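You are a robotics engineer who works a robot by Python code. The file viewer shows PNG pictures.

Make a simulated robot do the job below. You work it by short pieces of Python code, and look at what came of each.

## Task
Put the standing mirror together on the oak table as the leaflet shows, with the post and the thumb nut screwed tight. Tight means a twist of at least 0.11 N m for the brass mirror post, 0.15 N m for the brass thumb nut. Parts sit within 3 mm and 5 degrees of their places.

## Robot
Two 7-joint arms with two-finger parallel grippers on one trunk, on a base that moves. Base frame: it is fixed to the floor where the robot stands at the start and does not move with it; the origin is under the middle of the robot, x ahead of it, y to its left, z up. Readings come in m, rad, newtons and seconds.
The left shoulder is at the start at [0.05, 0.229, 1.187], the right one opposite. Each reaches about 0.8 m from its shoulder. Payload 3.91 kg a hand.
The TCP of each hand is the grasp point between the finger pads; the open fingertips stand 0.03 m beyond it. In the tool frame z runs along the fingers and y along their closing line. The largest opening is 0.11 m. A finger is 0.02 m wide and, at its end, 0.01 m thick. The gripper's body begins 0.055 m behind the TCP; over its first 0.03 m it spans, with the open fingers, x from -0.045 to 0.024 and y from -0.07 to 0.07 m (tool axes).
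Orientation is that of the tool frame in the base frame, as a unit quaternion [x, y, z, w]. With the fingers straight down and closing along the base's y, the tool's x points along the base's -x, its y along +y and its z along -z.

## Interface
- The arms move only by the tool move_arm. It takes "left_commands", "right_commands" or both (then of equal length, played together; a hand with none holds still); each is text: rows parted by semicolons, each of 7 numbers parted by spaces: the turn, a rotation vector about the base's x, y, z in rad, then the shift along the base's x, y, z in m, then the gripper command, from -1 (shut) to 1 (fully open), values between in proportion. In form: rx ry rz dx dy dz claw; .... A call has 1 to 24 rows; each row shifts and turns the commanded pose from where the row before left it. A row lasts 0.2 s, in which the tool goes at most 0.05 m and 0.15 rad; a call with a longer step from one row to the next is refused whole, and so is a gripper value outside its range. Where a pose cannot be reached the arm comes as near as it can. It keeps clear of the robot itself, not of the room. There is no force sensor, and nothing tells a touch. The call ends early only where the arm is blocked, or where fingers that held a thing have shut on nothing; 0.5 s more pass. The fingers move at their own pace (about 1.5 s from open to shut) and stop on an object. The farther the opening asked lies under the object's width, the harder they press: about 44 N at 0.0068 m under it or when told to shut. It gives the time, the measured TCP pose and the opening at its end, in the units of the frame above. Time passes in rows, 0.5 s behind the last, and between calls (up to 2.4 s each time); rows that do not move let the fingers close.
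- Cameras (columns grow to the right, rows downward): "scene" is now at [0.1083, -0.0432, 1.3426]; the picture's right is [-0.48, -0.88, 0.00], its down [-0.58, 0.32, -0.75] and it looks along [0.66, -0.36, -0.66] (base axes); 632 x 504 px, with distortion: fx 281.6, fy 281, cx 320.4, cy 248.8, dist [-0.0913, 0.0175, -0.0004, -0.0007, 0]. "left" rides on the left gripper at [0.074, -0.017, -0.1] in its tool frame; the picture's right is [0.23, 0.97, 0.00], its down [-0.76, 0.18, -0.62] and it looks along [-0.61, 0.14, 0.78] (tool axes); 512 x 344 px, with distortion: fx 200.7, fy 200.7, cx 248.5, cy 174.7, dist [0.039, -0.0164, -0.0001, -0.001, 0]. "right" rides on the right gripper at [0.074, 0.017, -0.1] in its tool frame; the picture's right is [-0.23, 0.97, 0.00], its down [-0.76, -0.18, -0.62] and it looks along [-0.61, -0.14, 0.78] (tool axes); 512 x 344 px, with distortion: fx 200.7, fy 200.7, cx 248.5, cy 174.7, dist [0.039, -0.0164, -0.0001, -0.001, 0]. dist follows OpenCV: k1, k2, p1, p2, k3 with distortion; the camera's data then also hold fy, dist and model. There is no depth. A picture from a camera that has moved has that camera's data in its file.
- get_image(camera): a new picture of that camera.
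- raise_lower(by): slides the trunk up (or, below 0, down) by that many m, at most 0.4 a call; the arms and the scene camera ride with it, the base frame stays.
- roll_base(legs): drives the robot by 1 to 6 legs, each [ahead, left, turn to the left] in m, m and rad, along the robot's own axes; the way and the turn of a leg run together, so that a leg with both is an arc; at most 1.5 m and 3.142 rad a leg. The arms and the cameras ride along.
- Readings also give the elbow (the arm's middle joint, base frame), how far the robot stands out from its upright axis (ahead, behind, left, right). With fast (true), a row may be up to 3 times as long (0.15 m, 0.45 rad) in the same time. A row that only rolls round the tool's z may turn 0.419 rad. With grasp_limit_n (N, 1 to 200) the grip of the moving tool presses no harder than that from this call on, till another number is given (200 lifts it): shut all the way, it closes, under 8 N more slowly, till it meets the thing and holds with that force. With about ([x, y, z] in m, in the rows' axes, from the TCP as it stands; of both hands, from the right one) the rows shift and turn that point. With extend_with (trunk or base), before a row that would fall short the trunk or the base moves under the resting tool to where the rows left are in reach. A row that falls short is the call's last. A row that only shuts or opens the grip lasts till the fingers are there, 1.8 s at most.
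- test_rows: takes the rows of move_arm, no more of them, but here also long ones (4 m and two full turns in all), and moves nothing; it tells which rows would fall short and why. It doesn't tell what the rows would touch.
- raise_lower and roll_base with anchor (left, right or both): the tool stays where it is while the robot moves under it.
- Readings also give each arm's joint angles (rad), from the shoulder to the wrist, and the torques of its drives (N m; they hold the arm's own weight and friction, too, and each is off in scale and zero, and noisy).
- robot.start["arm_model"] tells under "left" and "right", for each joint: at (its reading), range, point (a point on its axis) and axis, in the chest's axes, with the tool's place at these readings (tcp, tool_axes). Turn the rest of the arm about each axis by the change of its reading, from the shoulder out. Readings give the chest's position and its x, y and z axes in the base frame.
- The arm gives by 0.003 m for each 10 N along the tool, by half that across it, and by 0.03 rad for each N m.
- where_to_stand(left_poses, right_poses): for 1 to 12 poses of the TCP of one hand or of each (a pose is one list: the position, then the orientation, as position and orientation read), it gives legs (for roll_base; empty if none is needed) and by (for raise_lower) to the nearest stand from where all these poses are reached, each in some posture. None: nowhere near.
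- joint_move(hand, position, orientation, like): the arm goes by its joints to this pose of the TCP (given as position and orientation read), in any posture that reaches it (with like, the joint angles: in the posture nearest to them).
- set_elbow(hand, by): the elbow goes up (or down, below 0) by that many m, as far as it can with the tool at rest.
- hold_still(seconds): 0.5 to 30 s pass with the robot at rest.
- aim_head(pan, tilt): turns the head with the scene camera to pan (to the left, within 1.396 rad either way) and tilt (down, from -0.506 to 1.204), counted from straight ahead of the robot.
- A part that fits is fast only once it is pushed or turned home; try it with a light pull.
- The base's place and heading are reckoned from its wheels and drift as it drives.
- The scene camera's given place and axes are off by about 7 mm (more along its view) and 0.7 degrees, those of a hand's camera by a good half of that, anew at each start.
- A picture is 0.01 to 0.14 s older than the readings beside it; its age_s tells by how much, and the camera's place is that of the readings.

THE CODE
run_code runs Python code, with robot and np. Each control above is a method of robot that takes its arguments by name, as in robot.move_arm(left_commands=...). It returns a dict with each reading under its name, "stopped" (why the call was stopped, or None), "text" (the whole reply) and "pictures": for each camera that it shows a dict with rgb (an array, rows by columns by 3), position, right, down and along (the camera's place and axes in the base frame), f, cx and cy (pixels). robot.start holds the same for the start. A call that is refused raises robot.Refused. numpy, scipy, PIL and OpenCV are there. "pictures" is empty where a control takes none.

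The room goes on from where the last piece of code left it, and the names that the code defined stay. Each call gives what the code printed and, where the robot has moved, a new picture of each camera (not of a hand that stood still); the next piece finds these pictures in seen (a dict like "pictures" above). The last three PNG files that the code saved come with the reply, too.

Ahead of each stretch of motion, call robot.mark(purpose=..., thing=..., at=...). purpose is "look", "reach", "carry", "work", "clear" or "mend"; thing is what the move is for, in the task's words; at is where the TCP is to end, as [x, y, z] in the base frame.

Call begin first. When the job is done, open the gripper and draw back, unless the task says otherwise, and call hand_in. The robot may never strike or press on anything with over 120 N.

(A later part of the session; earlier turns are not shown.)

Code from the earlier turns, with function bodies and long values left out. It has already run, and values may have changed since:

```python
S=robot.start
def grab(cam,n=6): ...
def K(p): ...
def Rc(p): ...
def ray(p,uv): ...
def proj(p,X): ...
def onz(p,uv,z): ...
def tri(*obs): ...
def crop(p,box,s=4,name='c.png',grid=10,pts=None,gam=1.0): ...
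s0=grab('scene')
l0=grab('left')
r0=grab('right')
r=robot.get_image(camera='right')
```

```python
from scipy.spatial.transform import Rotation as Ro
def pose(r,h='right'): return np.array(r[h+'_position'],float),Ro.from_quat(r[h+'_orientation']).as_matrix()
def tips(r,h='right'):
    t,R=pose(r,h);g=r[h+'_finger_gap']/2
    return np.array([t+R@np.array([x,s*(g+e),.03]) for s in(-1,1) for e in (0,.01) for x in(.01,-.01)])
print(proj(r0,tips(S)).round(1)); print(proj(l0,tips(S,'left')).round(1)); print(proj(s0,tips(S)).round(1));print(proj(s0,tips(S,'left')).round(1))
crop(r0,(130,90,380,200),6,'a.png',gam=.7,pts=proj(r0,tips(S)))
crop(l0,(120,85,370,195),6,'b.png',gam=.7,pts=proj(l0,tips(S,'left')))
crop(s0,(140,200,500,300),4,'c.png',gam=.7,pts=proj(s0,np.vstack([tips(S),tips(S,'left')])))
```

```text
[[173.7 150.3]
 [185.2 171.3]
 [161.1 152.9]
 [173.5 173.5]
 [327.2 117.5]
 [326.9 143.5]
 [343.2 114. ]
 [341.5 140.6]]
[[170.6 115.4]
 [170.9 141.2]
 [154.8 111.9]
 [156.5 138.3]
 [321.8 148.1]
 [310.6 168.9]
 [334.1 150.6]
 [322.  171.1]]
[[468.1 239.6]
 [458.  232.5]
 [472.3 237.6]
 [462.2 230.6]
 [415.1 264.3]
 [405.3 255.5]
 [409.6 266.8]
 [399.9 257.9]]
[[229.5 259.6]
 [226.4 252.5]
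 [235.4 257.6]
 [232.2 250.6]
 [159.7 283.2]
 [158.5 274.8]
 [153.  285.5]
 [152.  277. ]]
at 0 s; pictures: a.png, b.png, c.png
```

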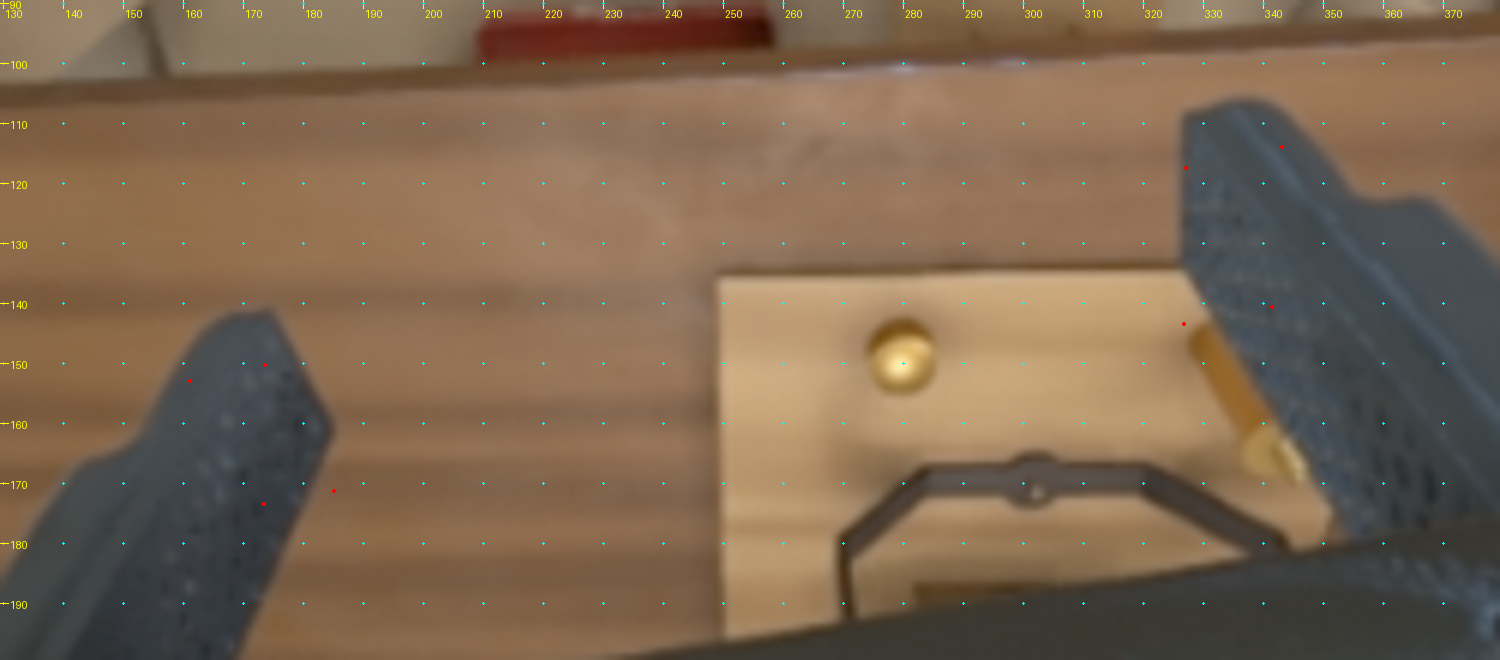

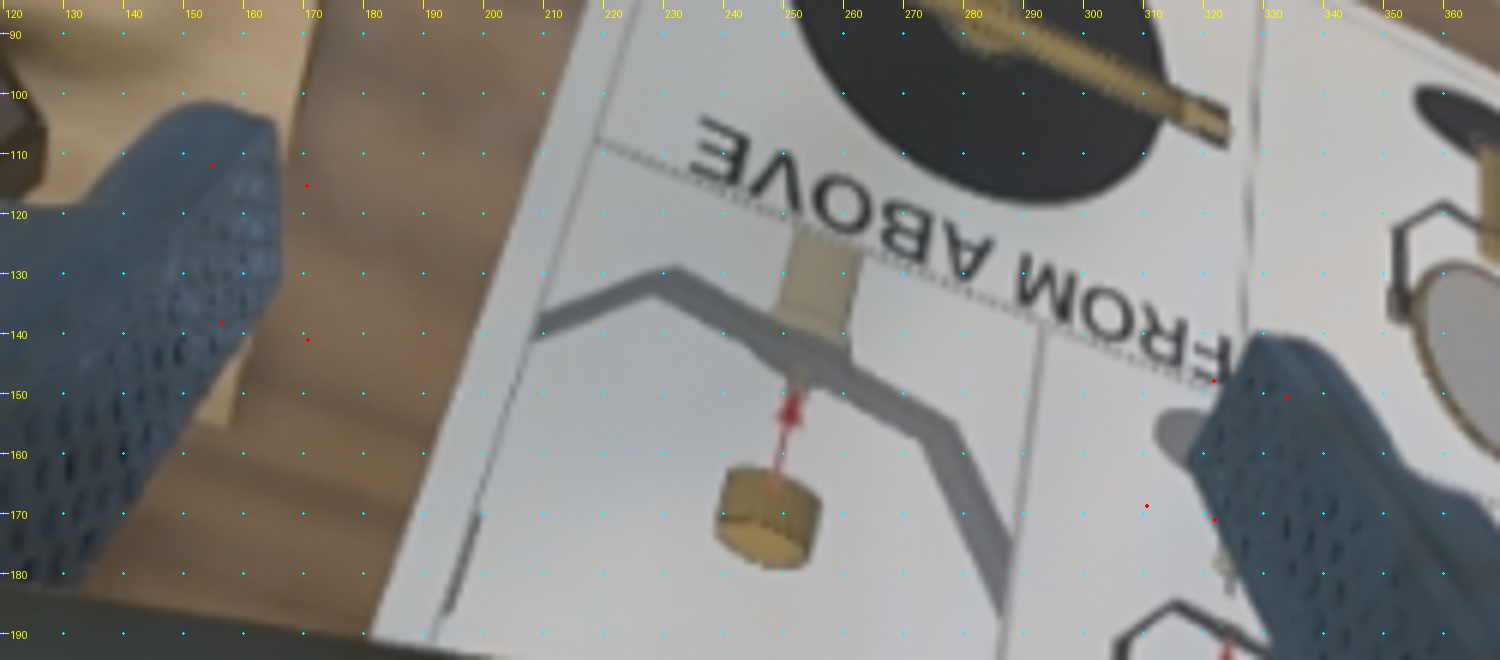

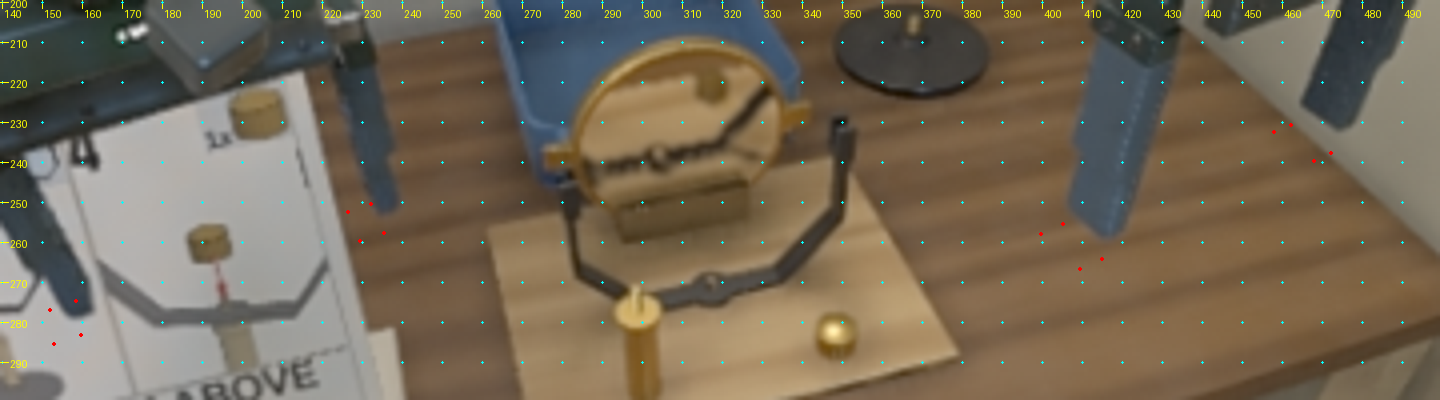

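```python
from scipy.optimize import least_squares
PICS={'s0':(s0,'scene',0),'l0':(l0,'left',0),'r0':(r0,'right',0)}   # name:(pic,cam,stand)
OBS={
'posttip':{'s0':(298.3,271.3),'l0':(89.7,62.3),'r0':(346,168.5)},
'postflange':{'s0':(299,277.4),'l0':(98.8,59.3)},
'yokehole':{'s0':(317.2,270.7),'l0':(78,77),'r0':(302,170.5)},
'nut':{'s0':(348.6,282.3),'r0':(279.8,150.3)},
'matFR':{'s0':(379.5,287.7),'r0':(249,135.7)},
'matFL':{'s0':(273.6,314.7),'l0':(179,53)},
'matBL':{'s0':(261,256.5),'l0':(157.5,155.5)},
'yokeRb':{'s0':(334,267.7),'l0':(45.3,62.3),'r0':(284,170)},
'yokeLb':{'l0':(111,89),'r0':(320.5,170)},
'yokeLtop':{'s0':(281.5,245),'l0':(96,126.5)},
'leafFR':{'s0':(248.5,347.2),'l0':(237,27.7),'r0':(410.7,103.3)},
'leafFL':{'s0':(29,404.5),'l0':(443,134)},
'leafC':{'s0':(197.7,330.5),'l0':(283.5,86.7),'r0':(470.5,128.7)},
'leafE1':{'s0':(232.7,321.7),'l0':(238,65),'r0':(432,130)},
'leafE2':{'s0':(162.2,339.3),'l0':(324.2,105.7),'r0':(507.3,127.3)},
'leafN':{'s0':(191.8,260.4),'l0':(247.4,170.6),'r0':(480,204)},
'leafX':{'s0':(226.7,286),'l0':(218.7,107.8),'r0':(443.5,167)},
'tblFR':{'s0':(510.8,274.8),'r0':(73,109.7)},
}
del OBS['leafN']['r0']
# fingertip obs: (pic, reading, hand, sign y, sign x, uv)
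FT=[('r0',S,'right',-1,1,(174.6,141.1)),('r0',S,'right',-1,-1,(185.4,161.3)),('r0',S,'right',1,1,(326.5,108.2)),('r0',S,'right',1,-1,(326.2,133.7)),
('l0',S,'left',-1,1,(165.3,104.8)),('l0',S,'left',-1,-1,(166.2,131.5)),('l0',S,'left',1,1,(328.4,139.8)),('l0',S,'left',1,-1,(317.3,160.5)),
('s0',S,'right',-1,1,(474.3,232.5)),('s0',S,'right',-1,-1,(464.6,225.3)),('s0',S,'right',1,1,(420.3,257.2)),('s0',S,'left',1,1,(163,277.5)),('s0',S,'left',-1,1,(234.2,253.5))]
CAMS=['scene','left','right']
def corr(p,d,e=np.zeros(6),st=np.zeros(3)):
    R=Rc(p);t=np.array(p['position'])+R@d[:3]+e[:3];R=Ro.from_rotvec(e[3:]).as_matrix()@R@Ro.from_rotvec(d[3:]).as_matrix()
    Z=Ro.from_rotvec([0,0,st[2]]).as_matrix(); t=Z@t+[st[0],st[1],0];R=Z@R
    q=dict(p);q.update(position=t,right=R[:,0],down=R[:,1],along=R[:,2]);return q
def fproj(q,X):
    Y=(np.atleast_2d(X)-q['position'])@np.array([q['right'],q['down'],q['along']]).T
    x=Y[:,0]/Y[:,2];y=Y[:,1]/Y[:,2];k1,k2,p1,p2,k3=q['dist'];r2=x*x+y*y;f=1+k1*r2+k2*r2*r2
    return np.c_[q['f']*(x*f+2*p1*x*y+p2*(r2+2*x*x))+q['cx'],q['fy']*(y*f+p1*(r2+2*y*y)+2*p2*x*y)+q['cy']]
LEVEL=[['matFR','matFL','matBL'],['leafFR','leafFL'],['yokehole','yokeRb','yokeLb']]
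VERT=[['posttip','postflange']]
CUR=0
def BA(verbose=True):
    global D,PT,CP
    pn=list(PICS);on=[k for k in OBS if len(OBS[k])>1]
    x0=np.r_[np.zeros(18+3+2+6*len(pn)),np.concatenate([tri(*[(PICS[a][0],b) for a,b in OBS[k].items()])[0] for k in on])]
    def unpack(x):
        D={c:x[6*i:6*i+6] for i,c in enumerate(CAMS)};st=x[18:21];ft=x[21:23]
        E={n:x[23+6*i:29+6*i] for i,n in enumerate(pn)};P=dict(zip(on,x[23+6*len(pn):].reshape(-1,3)))
        C={n:corr(PICS[n][0],D[PICS[n][1]],E[n],st if PICS[n][2]!=CUR else np.zeros(3)) for n in pn}
        return D,st,ft,E,P,C
    def res(x,lab=False):
        D,st,ft,E,P,C=unpack(x);r=[];L=[]
        for k in on:
            for a,uv in OBS[k].items(): e=fproj(C[a],P[k])[0]-uv;r.append(e/.5);L.append((k,a,e.round(1)))
        C0={}
        for a,rd,h,sy,sx,uv in FT:
            t,R=pose(rd,h);X=t+R@np.array([sx*(.01+ft[0]),sy*rd[h+'_finger_gap']/2,.03+ft[1]])
            if a not in C0: C0[a]=corr(PICS[a][0],D[PICS[a][1]])
            e=fproj(C0[a],X)[0]-uv;r.append(e/(.8 if PICS[a][1]=='scene' else .5));L.append(('ft',a,e.round(1)))
        if lab: return L
        for c in CAMS: r+= [D[c][:3]/(.007 if c=='scene' else .004),D[c][3:]/(.012 if c=='scene' else .007)]
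        for n in pn: r+=[E[n][:3]/.0005,E[n][3:]/.001]
        r+=[st/.02,ft/.0005]
        for g in LEVEL:
            z=np.array([P[k][2] for k in g if k in P]); r.append((z-z.mean())/.0003)
        for g in VERT:
            z=np.array([P[k][:2] for k in g if k in P]); r.append(((z-z.mean(0))/.0003).ravel())
        return np.concatenate(r)
    s=least_squares(res,x0,x_scale=.001,loss='soft_l1',f_scale=2)
    D,st,ft,E,PT,CP=unpack(s.x)
    sd=np.sqrt(np.diag(np.linalg.inv(s.jac.T@s.jac)))
    if verbose:
        for i,c in enumerate(CAMS): print(c,(D[c]*1000).round(1),'+-',(sd[6*i:6*i+6]*1000).round(1))
        print('st',st.round(4),'ft',ft.round(4),'cost',round(s.cost,1))
        for i,k in enumerate(on): print(k,PT[k].round(4),(sd[23+6*len(pn)+3*i:][:3]*1000).round(1))
        print([l for l in res(s.x,True) if np.abs(l[2]).max()>.9])
np.set_printoptions(suppress=True,linewidth=160)
BA()
for n,uv,z in [('base',(367.5,211.3),.83),('baseL',(348,211),.83),('baseR',(386.7,213),.83),('tblBR',(405,181),.82),('tblF',(250,355),.82),('tblF2',(10,420),.82),('tblB',(255,207),.82)]:
    print(n,onz(CP['s0'],uv,z).round(3))
```

```text
scene [ -3.6   4.3   4.5 -13.2  -7.8   3.7] +- [1.9 2.3 1.1 5.2 3.6 2. ]
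left [-1.3  4.  10.5 -4.6 -0.1  8.4] +- [0.6 0.8 0.6 5.3 3.7 2.6]
right [ 0.5  6.6 -1.6 -4.5 -2.  -4.9] +- [0.5 0.8 0.6 4.3 2.9 2.2]
st [0. 0. 0.] ft [-0.0007 -0.    ] cost 17.9
posttip [ 0.4999 -0.1941  0.8923] [1.2 0.9 1.6]
postflange [ 0.4999 -0.1941  0.8744] [1.2 0.9 1.9]
yokehole [ 0.5518 -0.2668  0.811 ] [1.8 1.2 2.1]
nut [ 0.4768 -0.3124  0.816 ] [2.6 1.4 3.7]
matFR [ 0.4317 -0.3742  0.8049] [2.  1.6 3. ]
matFL [ 0.485  -0.1191  0.8049] [1.7 1.1 3. ]
matBL [ 0.6788 -0.1598  0.8049] [3.4 1.6 3. ]
yokeRb [ 0.5409 -0.3085  0.8108] [1.8 1.3 2.1]
yokeLb [ 0.5595 -0.2221  0.8109] [1.8 1.1 2.1]
yokeLtop [ 0.5602 -0.1831  0.9267] [2.2 1.8 2.9]
leafFR [ 0.4374 -0.0425  0.7985] [1.4 1.  2.3]
leafFL [0.5131 0.3753 0.7985] [2.1 3.3 2.3]
leafC [0.4828 0.035  0.8579] [1.4 1.1 2.3]
leafE1 [ 0.4709 -0.0318  0.8568] [1.3 0.9 2. ]
leafE2 [0.4953 0.1022 0.8571] [1.6 1.6 2.5]
leafN [ 0.5466 -0.0024  0.9777] [3.3 0.9 3.9]
leafX [ 0.506  -0.0452  0.923 ] [1.2 0.7 1.7]
tblFR [ 0.2983 -0.7189  0.7941] [ 2.9 10.7 10.1]
[('ft', 's0', array([-1.1, -0. ]))]
base [ 0.686 -0.517  0.83 ]
baseL [ 0.717 -0.464  0.83 ]
baseR [ 0.649 -0.564  0.83 ]
tblBR [ 0.793 -0.769  0.82 ]
tblF [ 0.407 -0.04   0.82 ]
tblF2 [0.481 0.385 0.82 ]
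tblB [ 0.898 -0.218  0.82 ]
at 0 s; pictures: none, as the robot has not moved
```

```python
th=-np.arctan2(.0757,.4178);print(th)
nv=np.array([np.cos(th),np.sin(th),0]);tv=np.array([-np.sin(th),np.cos(th),0])
def nt(X): return np.array([X@nv,X@tv,X[2]]).round(3)
for n,c,uv,z in [('wall','r0',(179,50),0),('wall','r0',(169,0),0),('wall','s0',(432,394),0),('wall','s0',(461,438),0),('leg','r0',(184,52),0),('leg','s0',(427,392),0),('tblBR','s0',(405,181),.8),('tblFR','s0',(510.8,274.8),.8),('edge','r0',(250,102),.8),('base','s0',(367.5,211.3),.809)]:
    X=onz(CP[c],uv,z);print(n,X.round(3),nt(X))
print('shelf',nt(tri((CP['s0'],(453,335)),(CP['r0'],(159,74)))[0]))
AM=S['arm_model']['right']
def fk(q):
    R=np.eye(3);t=np.zeros(3);pts=[]
    for a,p,ax,qq in zip(AM['at'],AM['point'],AM['axis'],q):
        p=np.array(p);ax=np.array(ax)/np.linalg.norm(ax);pts.append(R@p+t)
        Q=Ro.from_rotvec(ax*(qq-a)).as_matrix();t=t+R@(p-Q@p);R=R@Q
    return R@np.array(AM['tcp'])+t,R@np.array(AM['tool_axes']).T,pts
R0=np.diag([-1.,1,-1])
def Rz(a): return Ro.from_rotvec([0,0,a]).as_matrix()
stand=np.array([.085,-.135,.35])
def torob(X): return Rz(-stand[2])@(np.array(X)-[stand[0],stand[1],0])
cur=np.array(S['right_position']);rows=[]
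for X in [(.5,-.194,1.0),(.5,-.194,.885),(.5,-.194,1.05),(.709,-.536,1.05),(.709,-.536,.88),(.709,-.536,1.12),(.477,-.312,1.0),(.477,-.312,.838)]:
    Y=torob(X);rows.append('0 0 0 %.4f %.4f %.4f 0'%tuple(Y-cur));cur=Y;print(Y.round(3))
print(robot.test_rows(right_commands='; '.join(rows))['text'])
```

```text
-0.17924261345121242
wall [ 0.294 -0.713  0.   ] [ 0.416 -0.649  0.   ]
wall [ 0.108 -0.671  0.   ] [ 0.226 -0.641  0.   ]
wall [ 0.285 -0.708  0.   ] [ 0.407 -0.646  0.   ]
wall [ 0.084 -0.685  0.   ] [ 0.205 -0.659  0.   ]
leg [ 0.307 -0.691  0.   ] [ 0.426 -0.626  0.   ]
leg [ 0.304 -0.694  0.   ] [ 0.423 -0.629  0.   ]
tblBR [ 0.819 -0.797  0.8  ] [ 0.948 -0.639  0.8  ]
tblFR [ 0.296 -0.712  0.8  ] [ 0.418 -0.648  0.8  ]
edge [ 0.361 -0.356  0.8  ] [ 0.418 -0.286  0.8  ]
base [ 0.709 -0.536  0.809] [ 0.794 -0.401  0.809]
shelf [ 0.411 -0.548  0.564]
[ 0.37  -0.198  1.   ]
[ 0.37  -0.198  0.885]
[ 0.37  -0.198  1.05 ]
[ 0.449 -0.591  1.05 ]
[ 0.449 -0.591  0.88 ]
[ 0.449 -0.591  1.12 ]
[ 0.308 -0.301  1.   ]
[ 0.308 -0.301  0.838]
right hand would fall short: row 4, 5, 6, 7 (row 4: joint 1, 7 at its end (1 is at the shoulder); short by 0.081 m and 0.0 rad; another posture of the arm reaches the last pose; with extend_with the robot looks for a place from which the rows are in reach)
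at 0 s; pictures: scene
```

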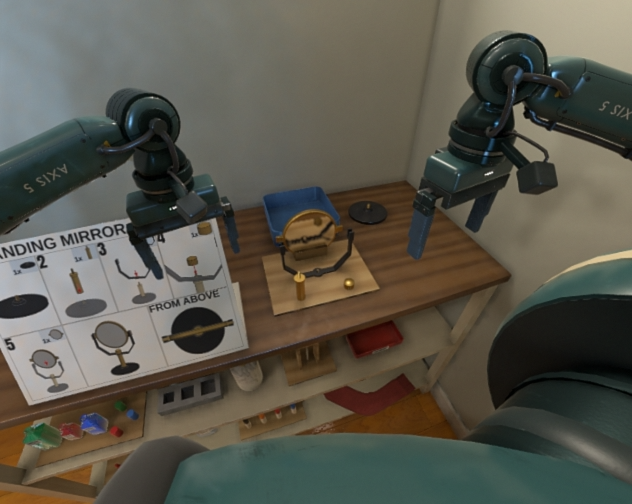

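```python
cur=np.array(S['right_position']);cy=0;rows=[]
for X,yw in [((.5,-.194,1.0),-.25),((.5,-.194,.885),-.25),((.5,-.194,1.05),-.25),((.709,-.536,1.05),-.25),((.709,-.536,.88),-.25),((.709,-.536,.88),-3),((.709,-.536,.88),-5.6),((.709,-.536,1.12),-3),((.709,-.536,1.12),-1.78),((.477,-.312,1.0),-1.78),((.477,-.312,.838),-.5)]:
    Y=torob(X);y=yw-stand[2];rows.append('0 0 %.4f %.4f %.4f %.4f 0'%(y-cy,*(Y-cur)));cur=Y;cy=y
r=robot.test_rows(right_commands='; '.join(rows));print(r['text'],r.keys())
lo,hi=np.array(AM['range']).T
def ik(X,R,q0,ez=None):
    def f(q):
        t,Q,pts=fk(q);r=[(t-X)*100,Ro.from_matrix(Q@R.T).as_rotvec()*30,(q-q0)*.01]
        if ez is not None: r.append([(pts[3][2]-ez)*5])
        return np.concatenate(r)
    s=least_squares(f,np.clip(q0,lo+.01,hi-.01),bounds=(lo,hi));return s.x,s.cost
ch=np.array([0,0,1.188])
q=np.array([1.2,.9,1.9,2,-1.3,1.7,-1.5])
for X,yw,ez in [((.47,-.2,1.02),-.25,-.03),((.5,-.194,.885),-.25,-.08),((.709,-.536,1.05),-.25,0),((.709,-.536,.88),-.25,-.08),((.709,-.536,1.12),-1.78,0.02),((.477,-.312,.838),-.5,-.1)]:
    q,c=ik(torob(X)-ch,Rz(yw-stand[2])@R0,q,ez);print(q.round(2),round(c,4),fk(q)[2][3].round(3))
```

```text
every row is in reach dict_keys(['stopped', 'text', 'every row is in reach', 'pictures'])
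[ 1.38  0.96 -1.28  2.27 -1.56  1.74 -1.24] 0.0005 [ 0.241 -0.472 -0.03 ]
[ 1.16  0.93 -1.48  2.09 -1.91  1.48 -1.37] 0.0 [ 0.236 -0.465 -0.08 ]
[ 1.53  1.27 -1.32  1.1  -1.68  1.75 -2.72] 0.0002 [ 0.161 -0.519 -0.   ]
[ 0.86  1.16 -0.87  1.03 -1.81  1.46 -2.76] 0.0 [ 0.162 -0.507 -0.08 ]
[ 1.68  1.21 -1.27  1.02 -1.75  1.93 -1.23] 0.0002 [ 0.177 -0.512  0.02 ]
[ 0.42  1.24 -0.9   2.2  -2.09  1.4  -1.41] 0.0002 [ 0.108 -0.517 -0.1  ]
at 0 s; pictures: scene
```

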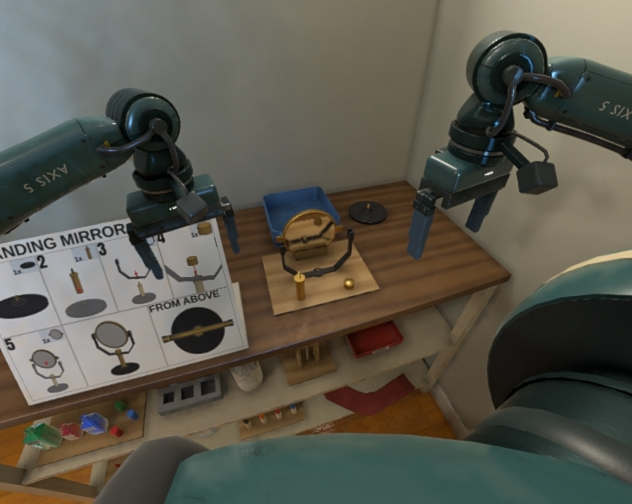

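```python
from scipy.interpolate import PchipInterpolator
def g2c(g): return float(np.clip(g/.055-1,-1,1))
def fmt(rows): return '; '.join(' '.join('%.5f'%v for v in r) for r in rows)
def ease(n):
    v=np.sin(np.pi*(np.arange(n)+.5)/n)**.7; return np.r_[0,np.cumsum(v)]/v.sum()
CMD=dict(p=np.array([.2933,-.3405,1.1060]),yaw=0.,g=.11)
def plan(wps,v=.04,w=.13,nmin=2):
    # wps: list of (pos,yaw,gap); smooth path through them
    A=np.array([np.r_[CMD['p'],CMD['yaw'],CMD['g']]]+[np.r_[p,y,g] for p,y,g in wps])
    d=np.maximum(np.maximum(np.linalg.norm(np.diff(A[:,:3],axis=0),axis=1)/v,np.abs(np.diff(A[:,3]))/w),1e-3)
    s=np.r_[0,np.cumsum(d)];f=PchipInterpolator(s,A)
    for n in range(nmin,200):
        B=f(ease(n)*s[-1]);dB=np.diff(B,axis=0)
        if np.linalg.norm(dB[:,:3],axis=1).max()<=v and np.abs(dB[:,3]).max()<=w: break
    return [[0,0,e[3],*e[:3],g2c(b[4])] for e,b in zip(dB,B[1:])]
def yawof(r):
    t,R=pose(r);Q=R@R0.T;y=np.arctan2(Q[1,0],Q[0,0]);y+=2*np.pi*round((CMD['yaw']-y)/(2*np.pi));return y
def show(r):
    t,R=pose(r)
    print('t',r['time_s'],'stop',r['stopped'],'p',t,'err mm',((t-CMD['p'])*1000).round(1),'yaw %.3f/%.3f'%(yawof(r),CMD['yaw']),'tilt',R[:2,2].round(4),'gap',r['right_finger_gap'],'\n  q',r['right_joint angles'],'tau',r['right_joint torques'],'elb',r['right_elbow'],'chest',r['chest position'])
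def play(rows,quiet=False,**kw):
    global RD
    for i in range(0,len(rows),24):
        rr=rows[i:i+24];RD=robot.move_arm(right_commands=fmt(rr),**kw)
        a=np.array(rr);CMD['p']=CMD['p']+a[:,3:6].sum(0);CMD['yaw']+=a[:,2].sum();CMD['g']=(a[-1,6]+1)*.055
        if RD['stopped']: print(RD['text']);break
    if not quiet: show(RD)
    return RD
tg=torob((.485,-.195,1.03))
rr=plan([(tg,-.6,.06)],v=.03,nmin=10);n=len(rr)
lr=[[0,0,0,*(np.array([-.15,.22,.02])*e),1] for e in np.diff(ease(n))]
robot.mark(purpose='reach',thing='brass mirror post',at=[float(v) for v in tg])
RD=robot.move_arm(right_commands=fmt(rr),left_commands=fmt(lr));CMD.update(p=tg,yaw=-.6,g=.06);show(RD);print(RD['text'])
R1=RD;r1=grab('right');s1=grab('scene');l1=grab('left')
```

```text
t 2.6 stop None p [ 0.3571 -0.1927  1.0296] err mm [ 1.9  0.8 -0.4] yaw -0.599/-0.600 tilt [-0.0044 -0.0007] gap 0.0589 
  q [-0.752, 2.402, 0.738, 2.208, -1.187, 1.096, -1.419] tau [6.87, 3.27, 3.41, -2.66, -0.02, 0.05, -0.04] elb [0.2232, -0.4256, 1.3511] chest [0.0001, 0.001, 1.1879]
time_s: 2.6
left_position: [0.3295, 0.2027, 1.0753]
left_orientation: [0.0, 1.0, 0.0, 0.0]
left_finger_gap: 0.11
left_joint angles: [1.627, 1.004, -1.328, 2.278, -1.356, 1.77, -1.843]
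left_joint torques: [7.29, -0.22, 5.84, -1.0, -0.16, 0.22, 0.35]
left_elbow: [0.2314, 0.4793, 1.2002]
right_position: [0.3571, -0.1927, 1.0296]
right_orientation: [0.295, 0.956, -0.001, -0.002]
right_finger_gap: 0.0589
right_joint angles: [-0.752, 2.402, 0.738, 2.208, -1.187, 1.096, -1.419]
right_joint torques: [6.87, 3.27, 3.41, -2.66, -0.02, 0.05, -0.04]
right_elbow: [0.2232, -0.4256, 1.3511]
left joints allow a turn about the tool's z of: [1.222, -4.887]
right joints allow a turn about the tool's z of: [4.538, -1.571]
trunk travel left (down, up): [-0.407, 0.096]
robot x, y, heading: [-0.0004, 0.003, -0.005]
stands out: [0.408, 0.295, 0.543, 0.499]
chest position: [0.0001, 0.001, 1.1879]
chest axes: [[1.0, 0.0, -0.0001], [0.0, 1.0, 0.0], [0.0001, 0.0, 1.0]]
head pan, tilt: [-0.501, 0.723]
at 3 s; pictures: scene, right, left
```

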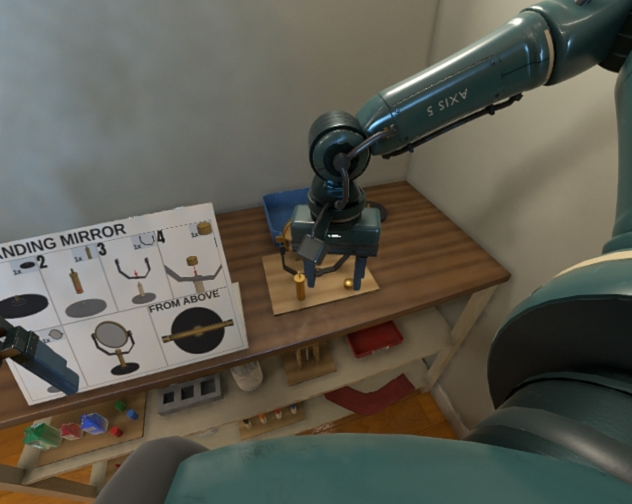

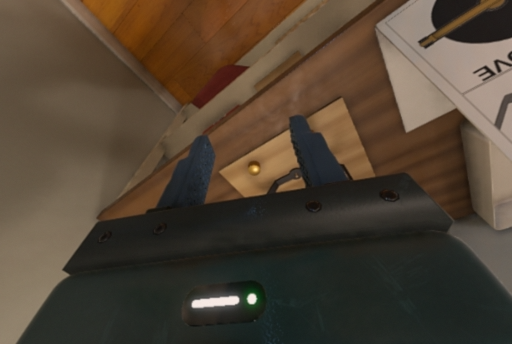

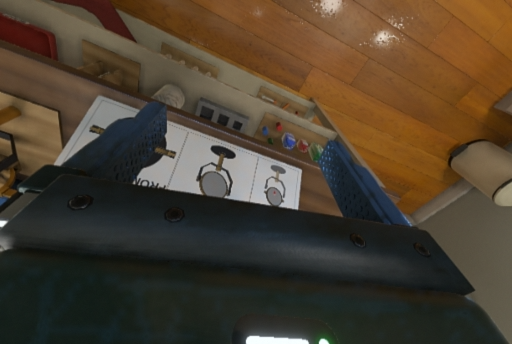

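```python
a=stand[2];V=np.array([[np.sin(a)/a,-(1-np.cos(a))/a],[(1-np.cos(a))/a,np.sin(a)/a]]);leg=np.linalg.solve(V,stand[:2]);print(leg)
robot.mark(purpose='reach',thing='brass mirror post',at=[.485,-.195,1.03])
RD=robot.roll_base(legs=[[float(leg[0]),float(leg[1]),float(a)]]);print(RD['text'])
R2=RD;r2=grab('right');s2=grab('scene');l2=grab('left')
crop(s1,(0,200,260,410),5,'a.png',grid=0)
```

```text
[ 0.06050551 -0.14849405]
time_s: 9.7
left_position: [0.3231, 0.1738, 1.0758]
left_orientation: [-0.182, 0.983, 0.0, -0.001]
left_finger_gap: 0.11
left_joint angles: [1.627, 1.002, -1.328, 2.276, -1.356, 1.77, -1.841]
left_joint torques: [7.26, 0.08, 6.63, -0.99, -0.12, 0.27, 0.25]
left_elbow: [0.1355, 0.3992, 1.2039]
right_position: [0.4878, -0.1875, 1.0305]
right_orientation: [0.117, 0.993, -0.002, 0.0]
right_finger_gap: 0.0589
right_joint angles: [-0.75, 2.402, 0.738, 2.208, -1.187, 1.096, -1.421]
right_joint torques: [7.0, 3.2, 3.35, -2.55, -0.01, 0.04, 0.03]
right_elbow: [0.4489, -0.4551, 1.3509]
trunk travel left (down, up): [-0.407, 0.096]
robot x, y, heading: [0.0897, -0.1308, 0.364]
stands out: [0.408, 0.295, 0.543, 0.499]
chest position: [0.0875, -0.1327, 1.1864]
chest axes: [[0.9342, 0.3568, 0.0002], [-0.3568, 0.9342, -0.0002], [-0.0002, 0.0002, 1.0]]
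head pan, tilt: [-0.501, 0.723]
at 10 s; pictures: scene, right, left, a.png
```

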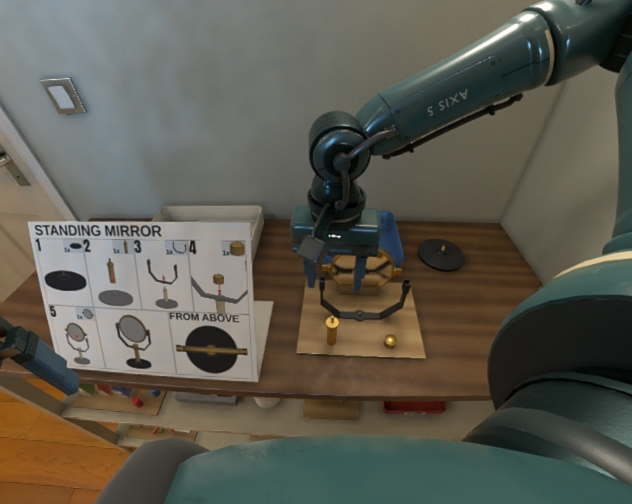

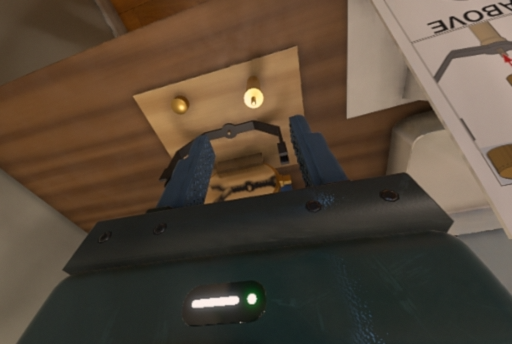

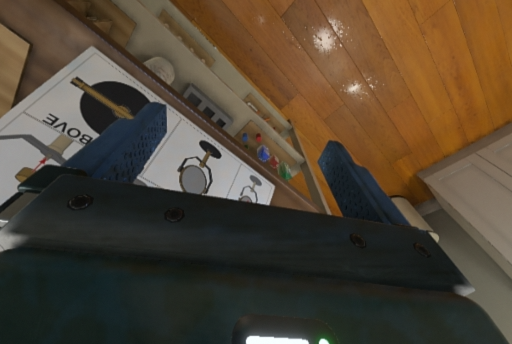

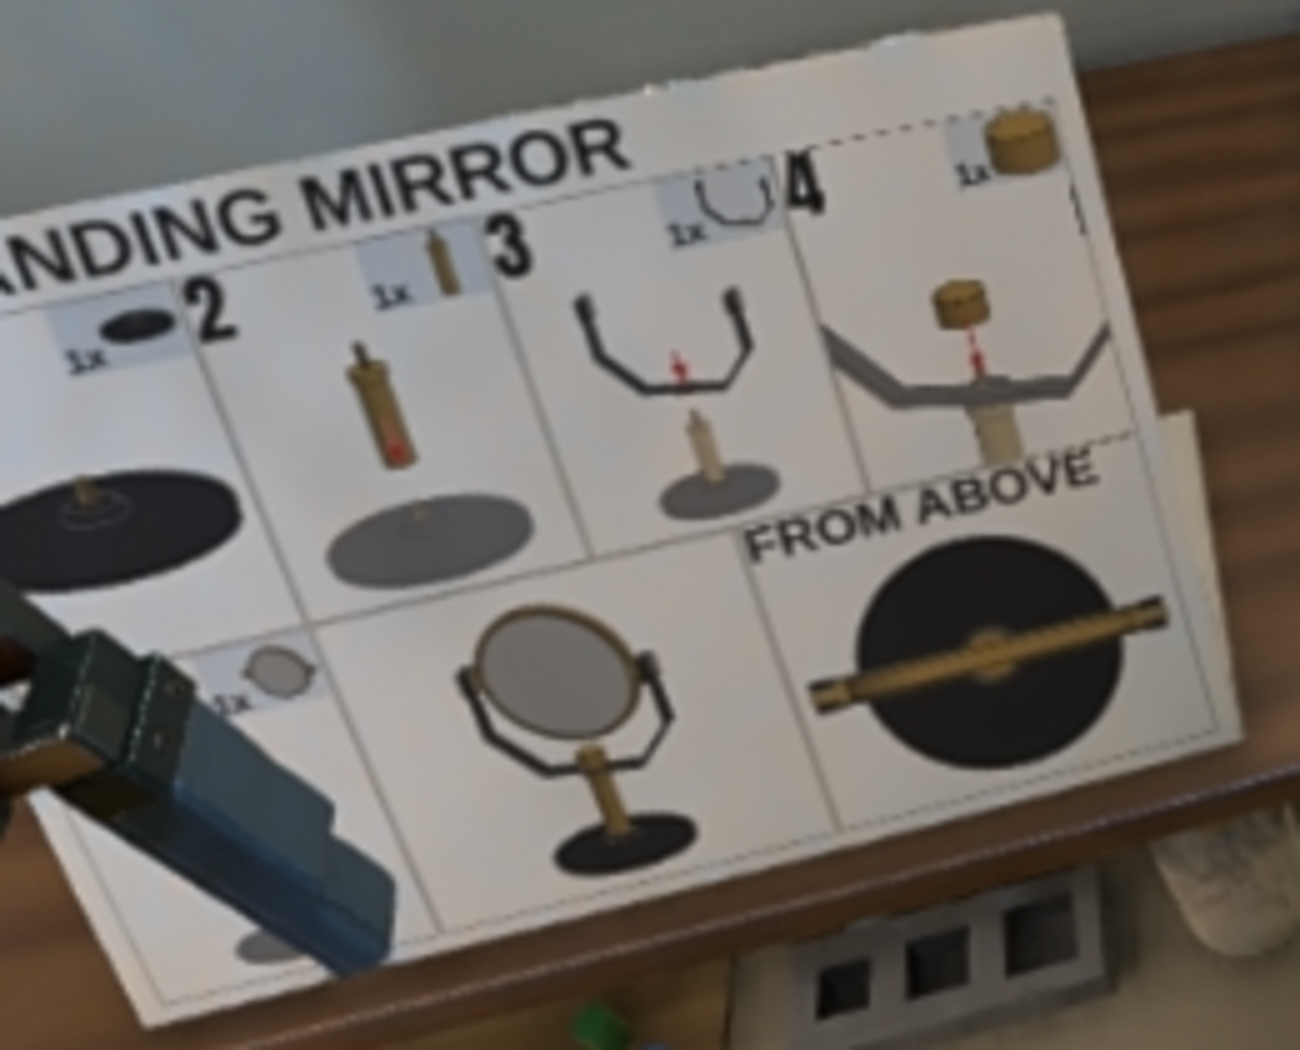

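```python
crop(r2,(125,35,325,215),7,'a.png',gam=.8)
crop(s2,(285,225,475,370),7,'b.png',gam=.8)
crop(r1,(190,10,440,210),6,'c.png',gam=.7)
for rd,p in((S,r0),(R1,r1),(R2,r2)):
    t,R=pose(rd);print((R.T@(p['position']-t)).round(4),Ro.from_matrix(R.T@Rc(p)).as_rotvec().round(4))
```

```text
[ 0.0739  0.0166 -0.0976] [-0.4778 -0.6023  1.7255]
[ 0.0718  0.0163 -0.0991] [-0.4785 -0.6061  1.724 ]
[ 0.0716  0.0161 -0.0991] [-0.4791 -0.6011  1.7223]
at 10 s; pictures: a.png, b.png, c.png
```

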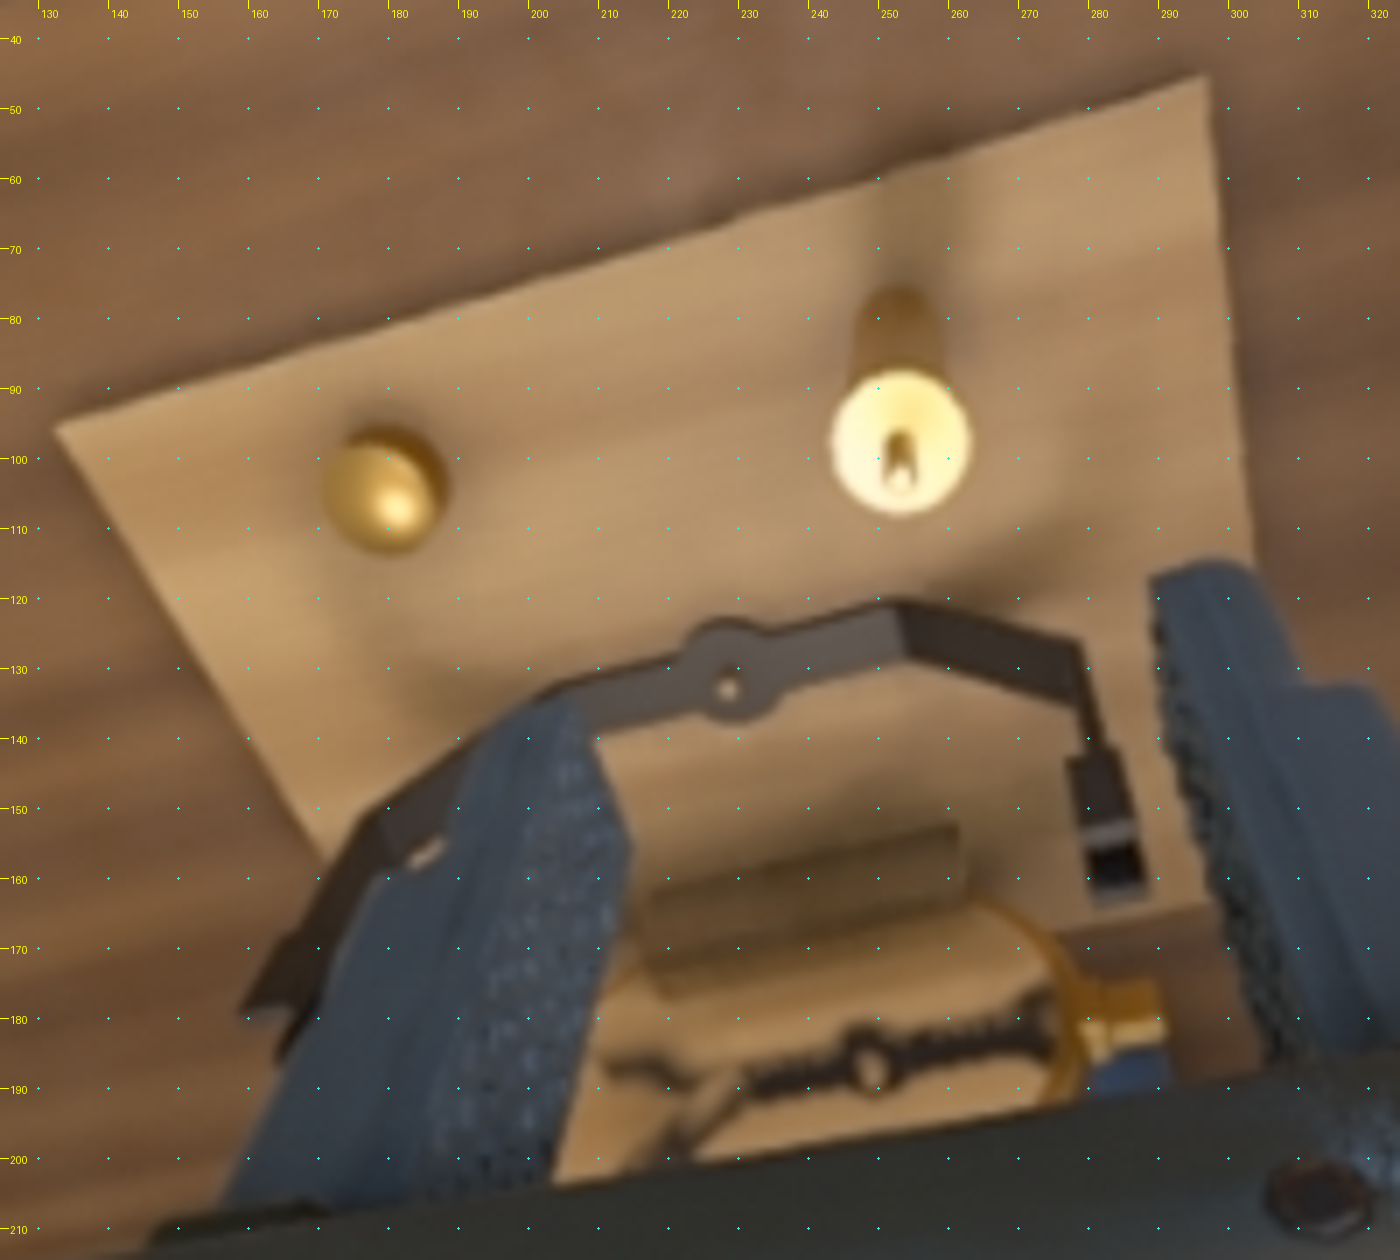

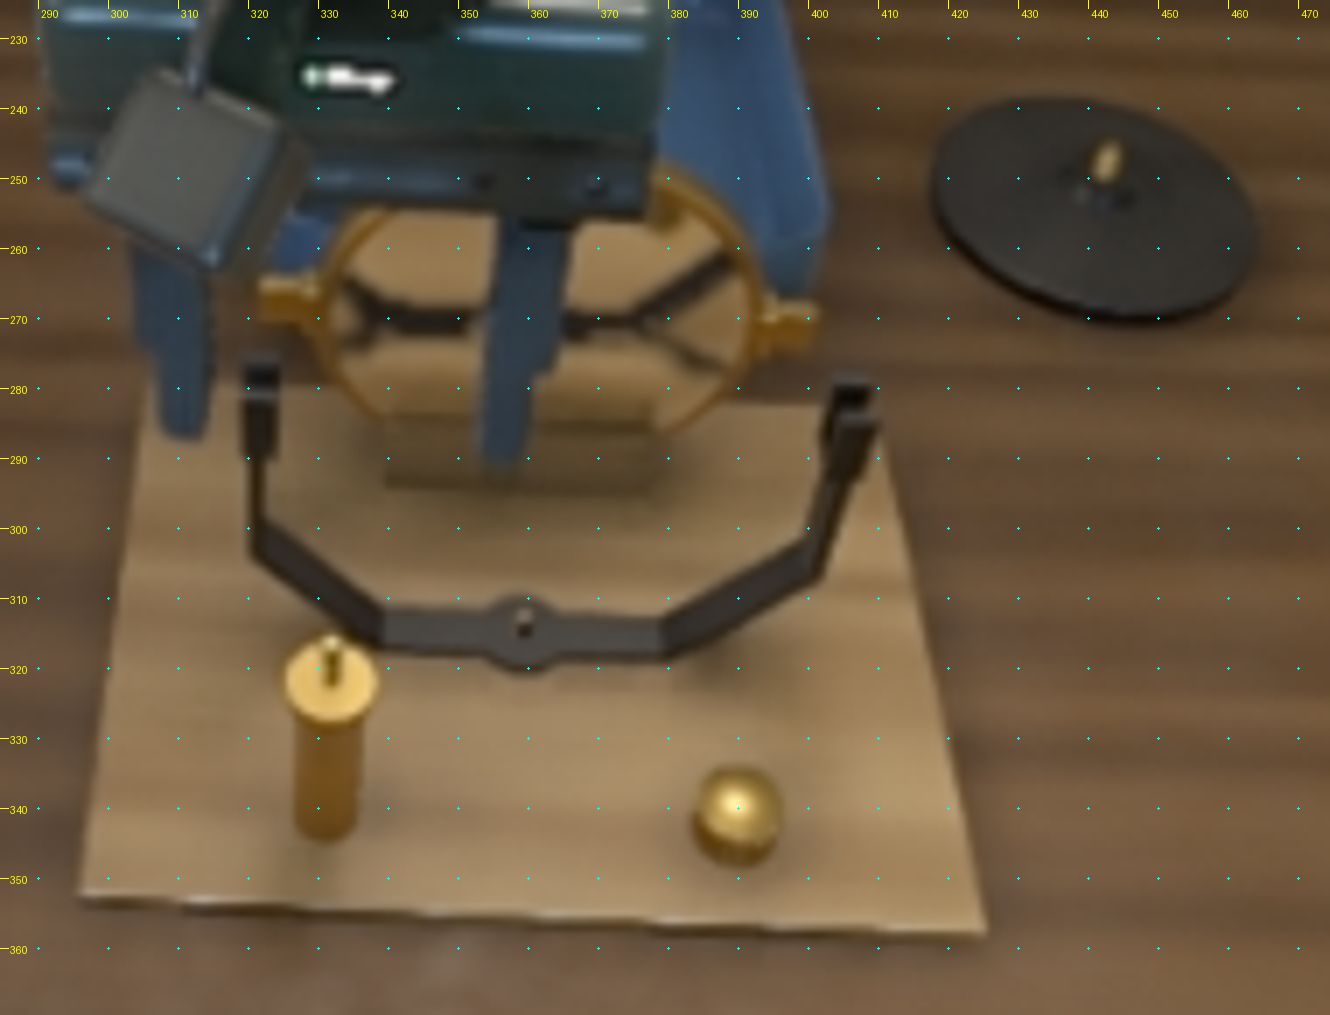

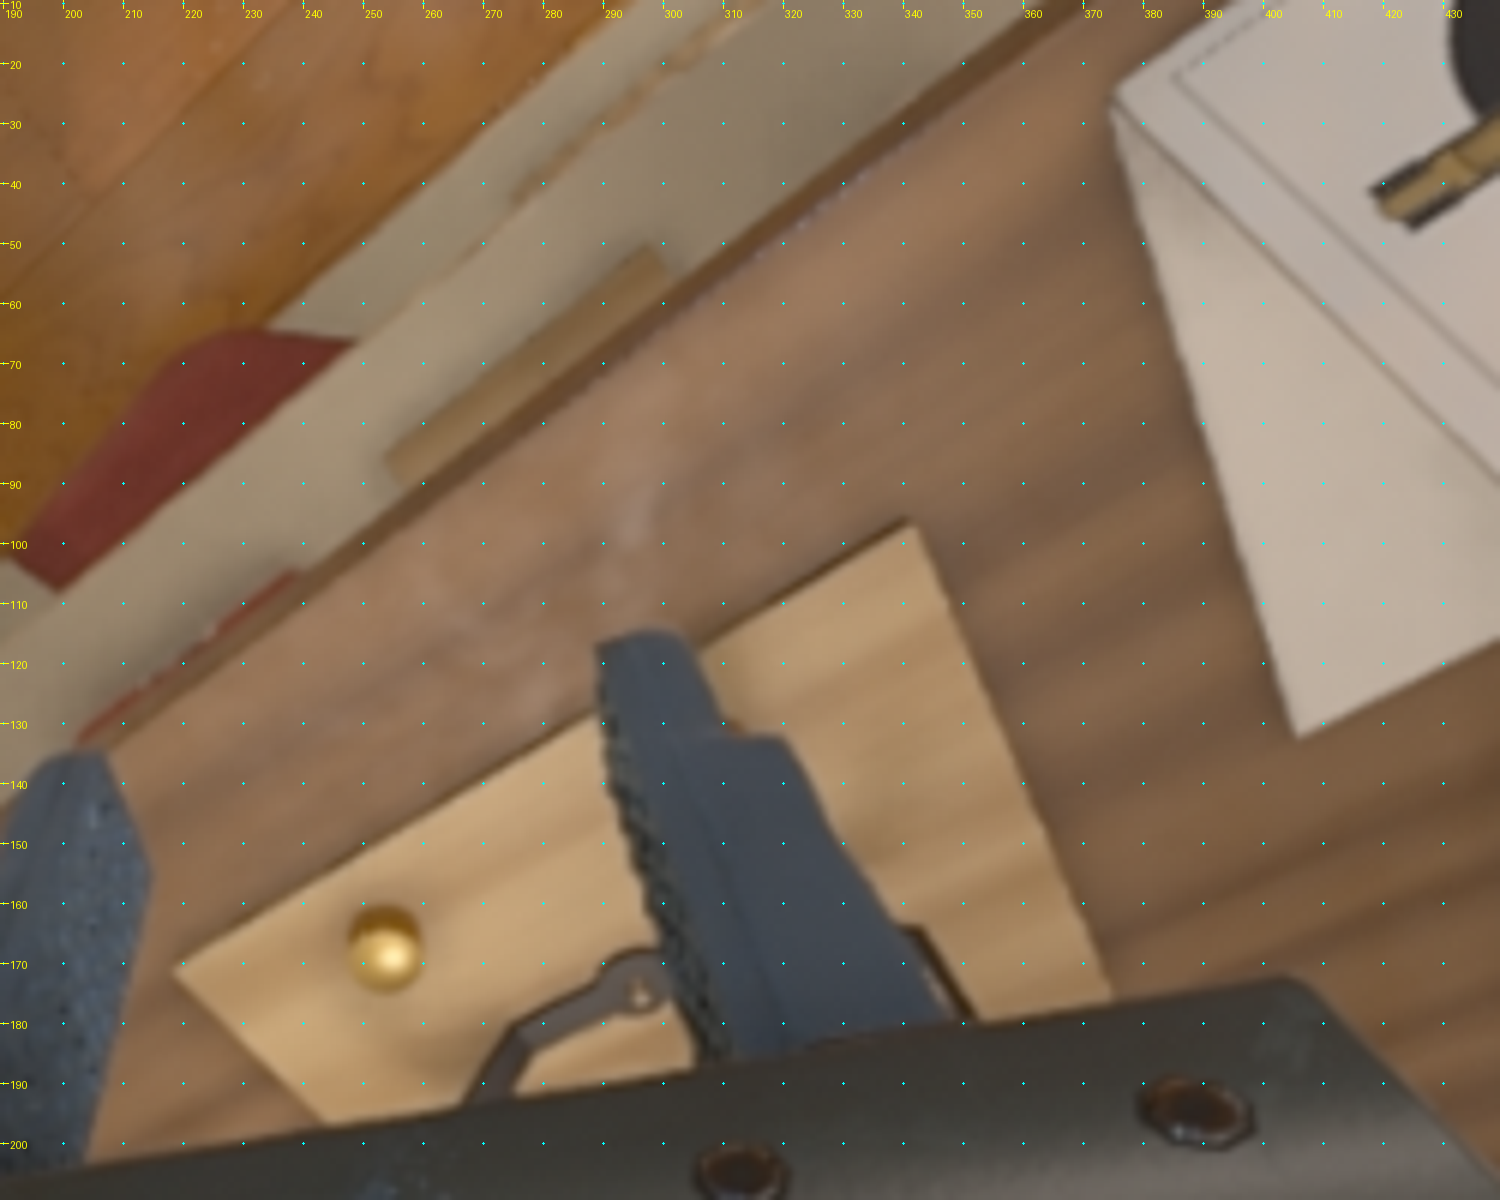

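```python
MP={'right':np.array([.074,.017,-.1]),'left':np.array([.074,-.017,-.1])}
def mount(h):
    s=1 if h=='right' else -1
    r=np.array([-.22875*s,.9735,0]);a=np.array([-.6068,-.1426*s,.782]);a/=np.linalg.norm(a);r-=a*(a@r);r/=np.linalg.norm(r)
    return np.array([r,np.cross(a,r),a]).T
def tcp(p,h='right'):
    R=Rc(p)@mount(h).T;return p['position']-R@MP[h],R
def rdof(p,gap,h='right'):
    t,R=tcp(p,h);return {h+'_position':t,h+'_orientation':Ro.from_matrix(R).as_quat(),h+'_finger_gap':gap}
for h,L in(('right',((S,r0),(R1,r1),(R2,r2))),('left',((S,l0),(R1,l1),(R2,l2)))):
  for rd,p in L:
    t,R=tcp(p,h);print(t.round(4),rd[h+'_position'],Ro.from_matrix(R@R0.T).as_rotvec().round(4))
print(s0['position'],s1['position'],s2['position'],s2['right'])
PICS.update(r1=(r1,'right',0),r2=(r2,'right',1),s2=(s2,'scene',1));CUR=1
def add(pic,**kw):
    for k,v in kw.items(): OBS.setdefault(k,{})[pic]=v
add('r2',posttip=(253.1,103.3),postflange=(253.2,97.7),yokehole=(228.6,130.7),nut=(179.2,105.5),matFR=(132,95.7),matFL=(296.8,45.2),yokeLb=(253.3,124.8),yokeLtop=(282.7,153.3),yokeLtop2=(284.3,162.5),yokeRtop=(162.7,179),pinL=(290.6,181.3))
add('s2',posttip=(331.8,316.2),postflange=(331.8,321.8),yokehole=(359.3,314.5),nut=(389.9,339.9),matFR=(425.5,357.5),matFL=(295.6,352.3),yokeLb=(339.2,314),yokeRb=(379.2,315.5),yokeLtop=(321.6,281),yokeLtop2=(321.8,276),yokeRtop=(407,284),yokeRtop2=(406,278.7),pinL=(321.4,265),pinR=(401.2,268.6),studtip=(443.2,245.6),basec=(441,253.8),matBR=(409.5,282.5))
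add('r1',yokehole=(296,173.6),nut=(253.6,169),matFR=(218.1,171.2),matFL=(341.7,96.8),yokeRb=(276.2,183),leafFR=(375,24.7),leafE1=(421,44.5),standC=(405.7,132.7))
add('s0',pinL=(275.2,236.5),pinR=(341.7,225.2),yokeRtop=(350.8,231.3),yokeRtop2=(349.3,228.3),studtip=(368,203.7),basec=(367.5,211.3),standC=(238.3,281.3))
FT=[(a,rdof(r0 if h=='right' else l0,.11,h),h,sy,sx,uv) for a,rd,h,sy,sx,uv in FT]
q=rdof(r2,.0589)
FT+=[('r2',q,'right',-1,1,(206.8,134.6)),('r2',q,'right',-1,-1,(215,155.7)),('r2',q,'right',1,1,(288.5,117)),('r2',q,'right',1,-1,(290.3,141)),('s2',q,'right',1,1,(313.5,287.7)),('s2',q,'right',-1,1,(352.8,290.5))]
BA()
```

```text
[ 0.2933 -0.341   1.1038] [0.2933, -0.3407, 1.1062] [-0.0013  0.0008 -0.0001]
[ 0.3586 -0.1948  1.0289] [0.3571, -0.1927, 1.0296] [-0.0042  0.0027 -0.5985]
[ 0.4901 -0.1886  1.0296] [0.4878, -0.1875, 1.0305] [-0.003   0.0003 -0.2312]
[ 0.4797 -0.0159  1.0577] [0.4797, -0.0164, 1.057] [-0.0007 -0.0002 -0.0001]
[0.3289 0.2022 1.0772] [0.3295, 0.2027, 1.0753] [-0.      0.0011 -0.0025]
[0.3234 0.1742 1.0768] [0.3231, 0.1738, 1.0758] [-0.0009  0.0005  0.3655]
[ 0.1083 -0.0432  1.3426] [ 0.1084 -0.0432  1.3425] [ 0.2037 -0.1351  1.3425] [-0.1354 -0.9908  0.0001]
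scene [ -1.3   7.7   5.5  -5.8 -11.9   7. ] +- [1.7 1.9 1.1 4.1 3.2 1.9]
left [ -0.7   3.7  10.  -10.4  -1.3   7.3] +- [0.6 0.7 0.6 4.5 3.3 2.4]
right [-0.1  4.3 -0.1 -9.9  0.2 -4.9] +- [0.4 0.6 0.6 3.6 2.4 1.9]
st [-0.0001  0.0009  0.0079] ft [-0.0006 -0.    ] cost 41.0
posttip [ 0.5031 -0.1898  0.8923] [0.8 0.7 1.4]
postflange [ 0.5031 -0.1898  0.8741] [0.8 0.7 1.6]
yokehole [ 0.555  -0.2611  0.8112] [1.2 1.  1.9]
nut [ 0.4808 -0.3078  0.816 ] [1.2 1.1 2.1]
matFR [ 0.4381 -0.3707  0.803 ] [1.1 1.3 1.7]
matFL [ 0.4882 -0.1152  0.803 ] [1.  0.8 1.7]
matBL [ 0.6847 -0.1548  0.803 ] [2.2 1.5 1.8]
yokeRb [ 0.5451 -0.3039  0.8111] [1.3 1.1 1.9]
yokeLb [ 0.5631 -0.2171  0.8112] [1.2 0.9 1.9]
yokeLtop [ 0.5637 -0.179   0.9257] [1.3 0.8 1.7]
leafFR [ 0.4396 -0.0382  0.7986] [1.2 1.  2. ]
leafFL [0.512  0.3804 0.7987] [2.5 2.9 2.1]
leafC [0.4841 0.0397 0.8574] [1.4 1.1 2. ]
leafE1 [ 0.4729 -0.0276  0.8561] [1.2 0.9 1.7]
leafE2 [0.4961 0.1071 0.8567] [1.6 1.5 2.2]
leafN [0.548  0.0029 0.9774] [3.4 1.1 3.8]
leafX [ 0.5076 -0.0404  0.9226] [1.2 0.8 1.6]
tblFR [ 0.3068 -0.7172  0.7907] [3.2 9.8 9.3]
yokeLtop2 [ 0.5792 -0.1822  0.9229] [7.3 1.4 9.3]
yokeRtop [ 0.532  -0.3395  0.9252] [1.7 1.9 2.5]
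pinL [ 0.6417 -0.1896  0.8911] [6.  1.4 6.2]
yokeRtop2 [ 0.5471 -0.3442  0.9232] [7.1 4.6 7.7]
pinR [ 0.6154 -0.3668  0.879 ] [9.4 5.7 9.7]
studtip [ 0.7222 -0.5336  0.8349] [16.4 13.1 15.1]
basec [ 0.7224 -0.5359  0.8041] [16.3 13.1 15.8]
standC [ 0.6298 -0.0718  0.7992] [6.  1.4 6.3]
[('ft', 's0', array([-1.9,  0.1])), ('ft', 's2', array([ 1. , -0.9])), ('ft', 's2', array([-0.1, -1.3]))]
at 10 s; pictures: none, as the robot has not moved
```

```python
CMD.update(p=tcp(r2)[0],yaw=-.2312)
def state(p=None):
    p=p or robot.get_image(camera='right')['pictures']['right'];t,R=tcp(p)
    e=Ro.from_matrix(R@(Rz(CMD['yaw'])@R0).T).as_rotvec()
    print('  camTCP',t.round(4),'err mm',((t-CMD['p'])*1000).round(1),'rot err mrad',(e*1000).round(1));return t,R
robot.mark(purpose='reach',thing='brass mirror post',at=[.503,-.190,.885])
R3=play(plan([((.503,-.190,.93),-.2312,.06)],v=.03))
r3=grab('right');s3=grab('scene');state(r3)
crop(r3,(95,40,355,215),5,'a.png',gam=.8)
crop(s3,(285,225,475,370),7,'b.png',gam=.8)
crop(r3,(230,80,280,145),16,'c.png',gam=1.2,grid=5)
```

```text
t 11.1 stop None p [ 0.5026 -0.1875  0.9306] err mm [-0.4  2.5  0.6] yaw -0.235/-0.231 tilt [-0.0025 -0.0037] gap 0.0589 
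  q [-0.991, 2.494, 0.618, 2.142, -1.433, 0.867, -1.325] tau [8.19, 2.66, 3.08, -1.1, -0.08, -0.04, 0.08] elb [0.4903, -0.4161, 1.3138] chest [0.0878, -0.1329, 1.1864]
  camTCP [ 0.5031 -0.1886  0.9289] err mm [ 0.1  1.4 -1.1] rot err mrad [-3.6  1.2 -0.2]
at 11 s; pictures: scene, right, a.png, b.png, c.png
```

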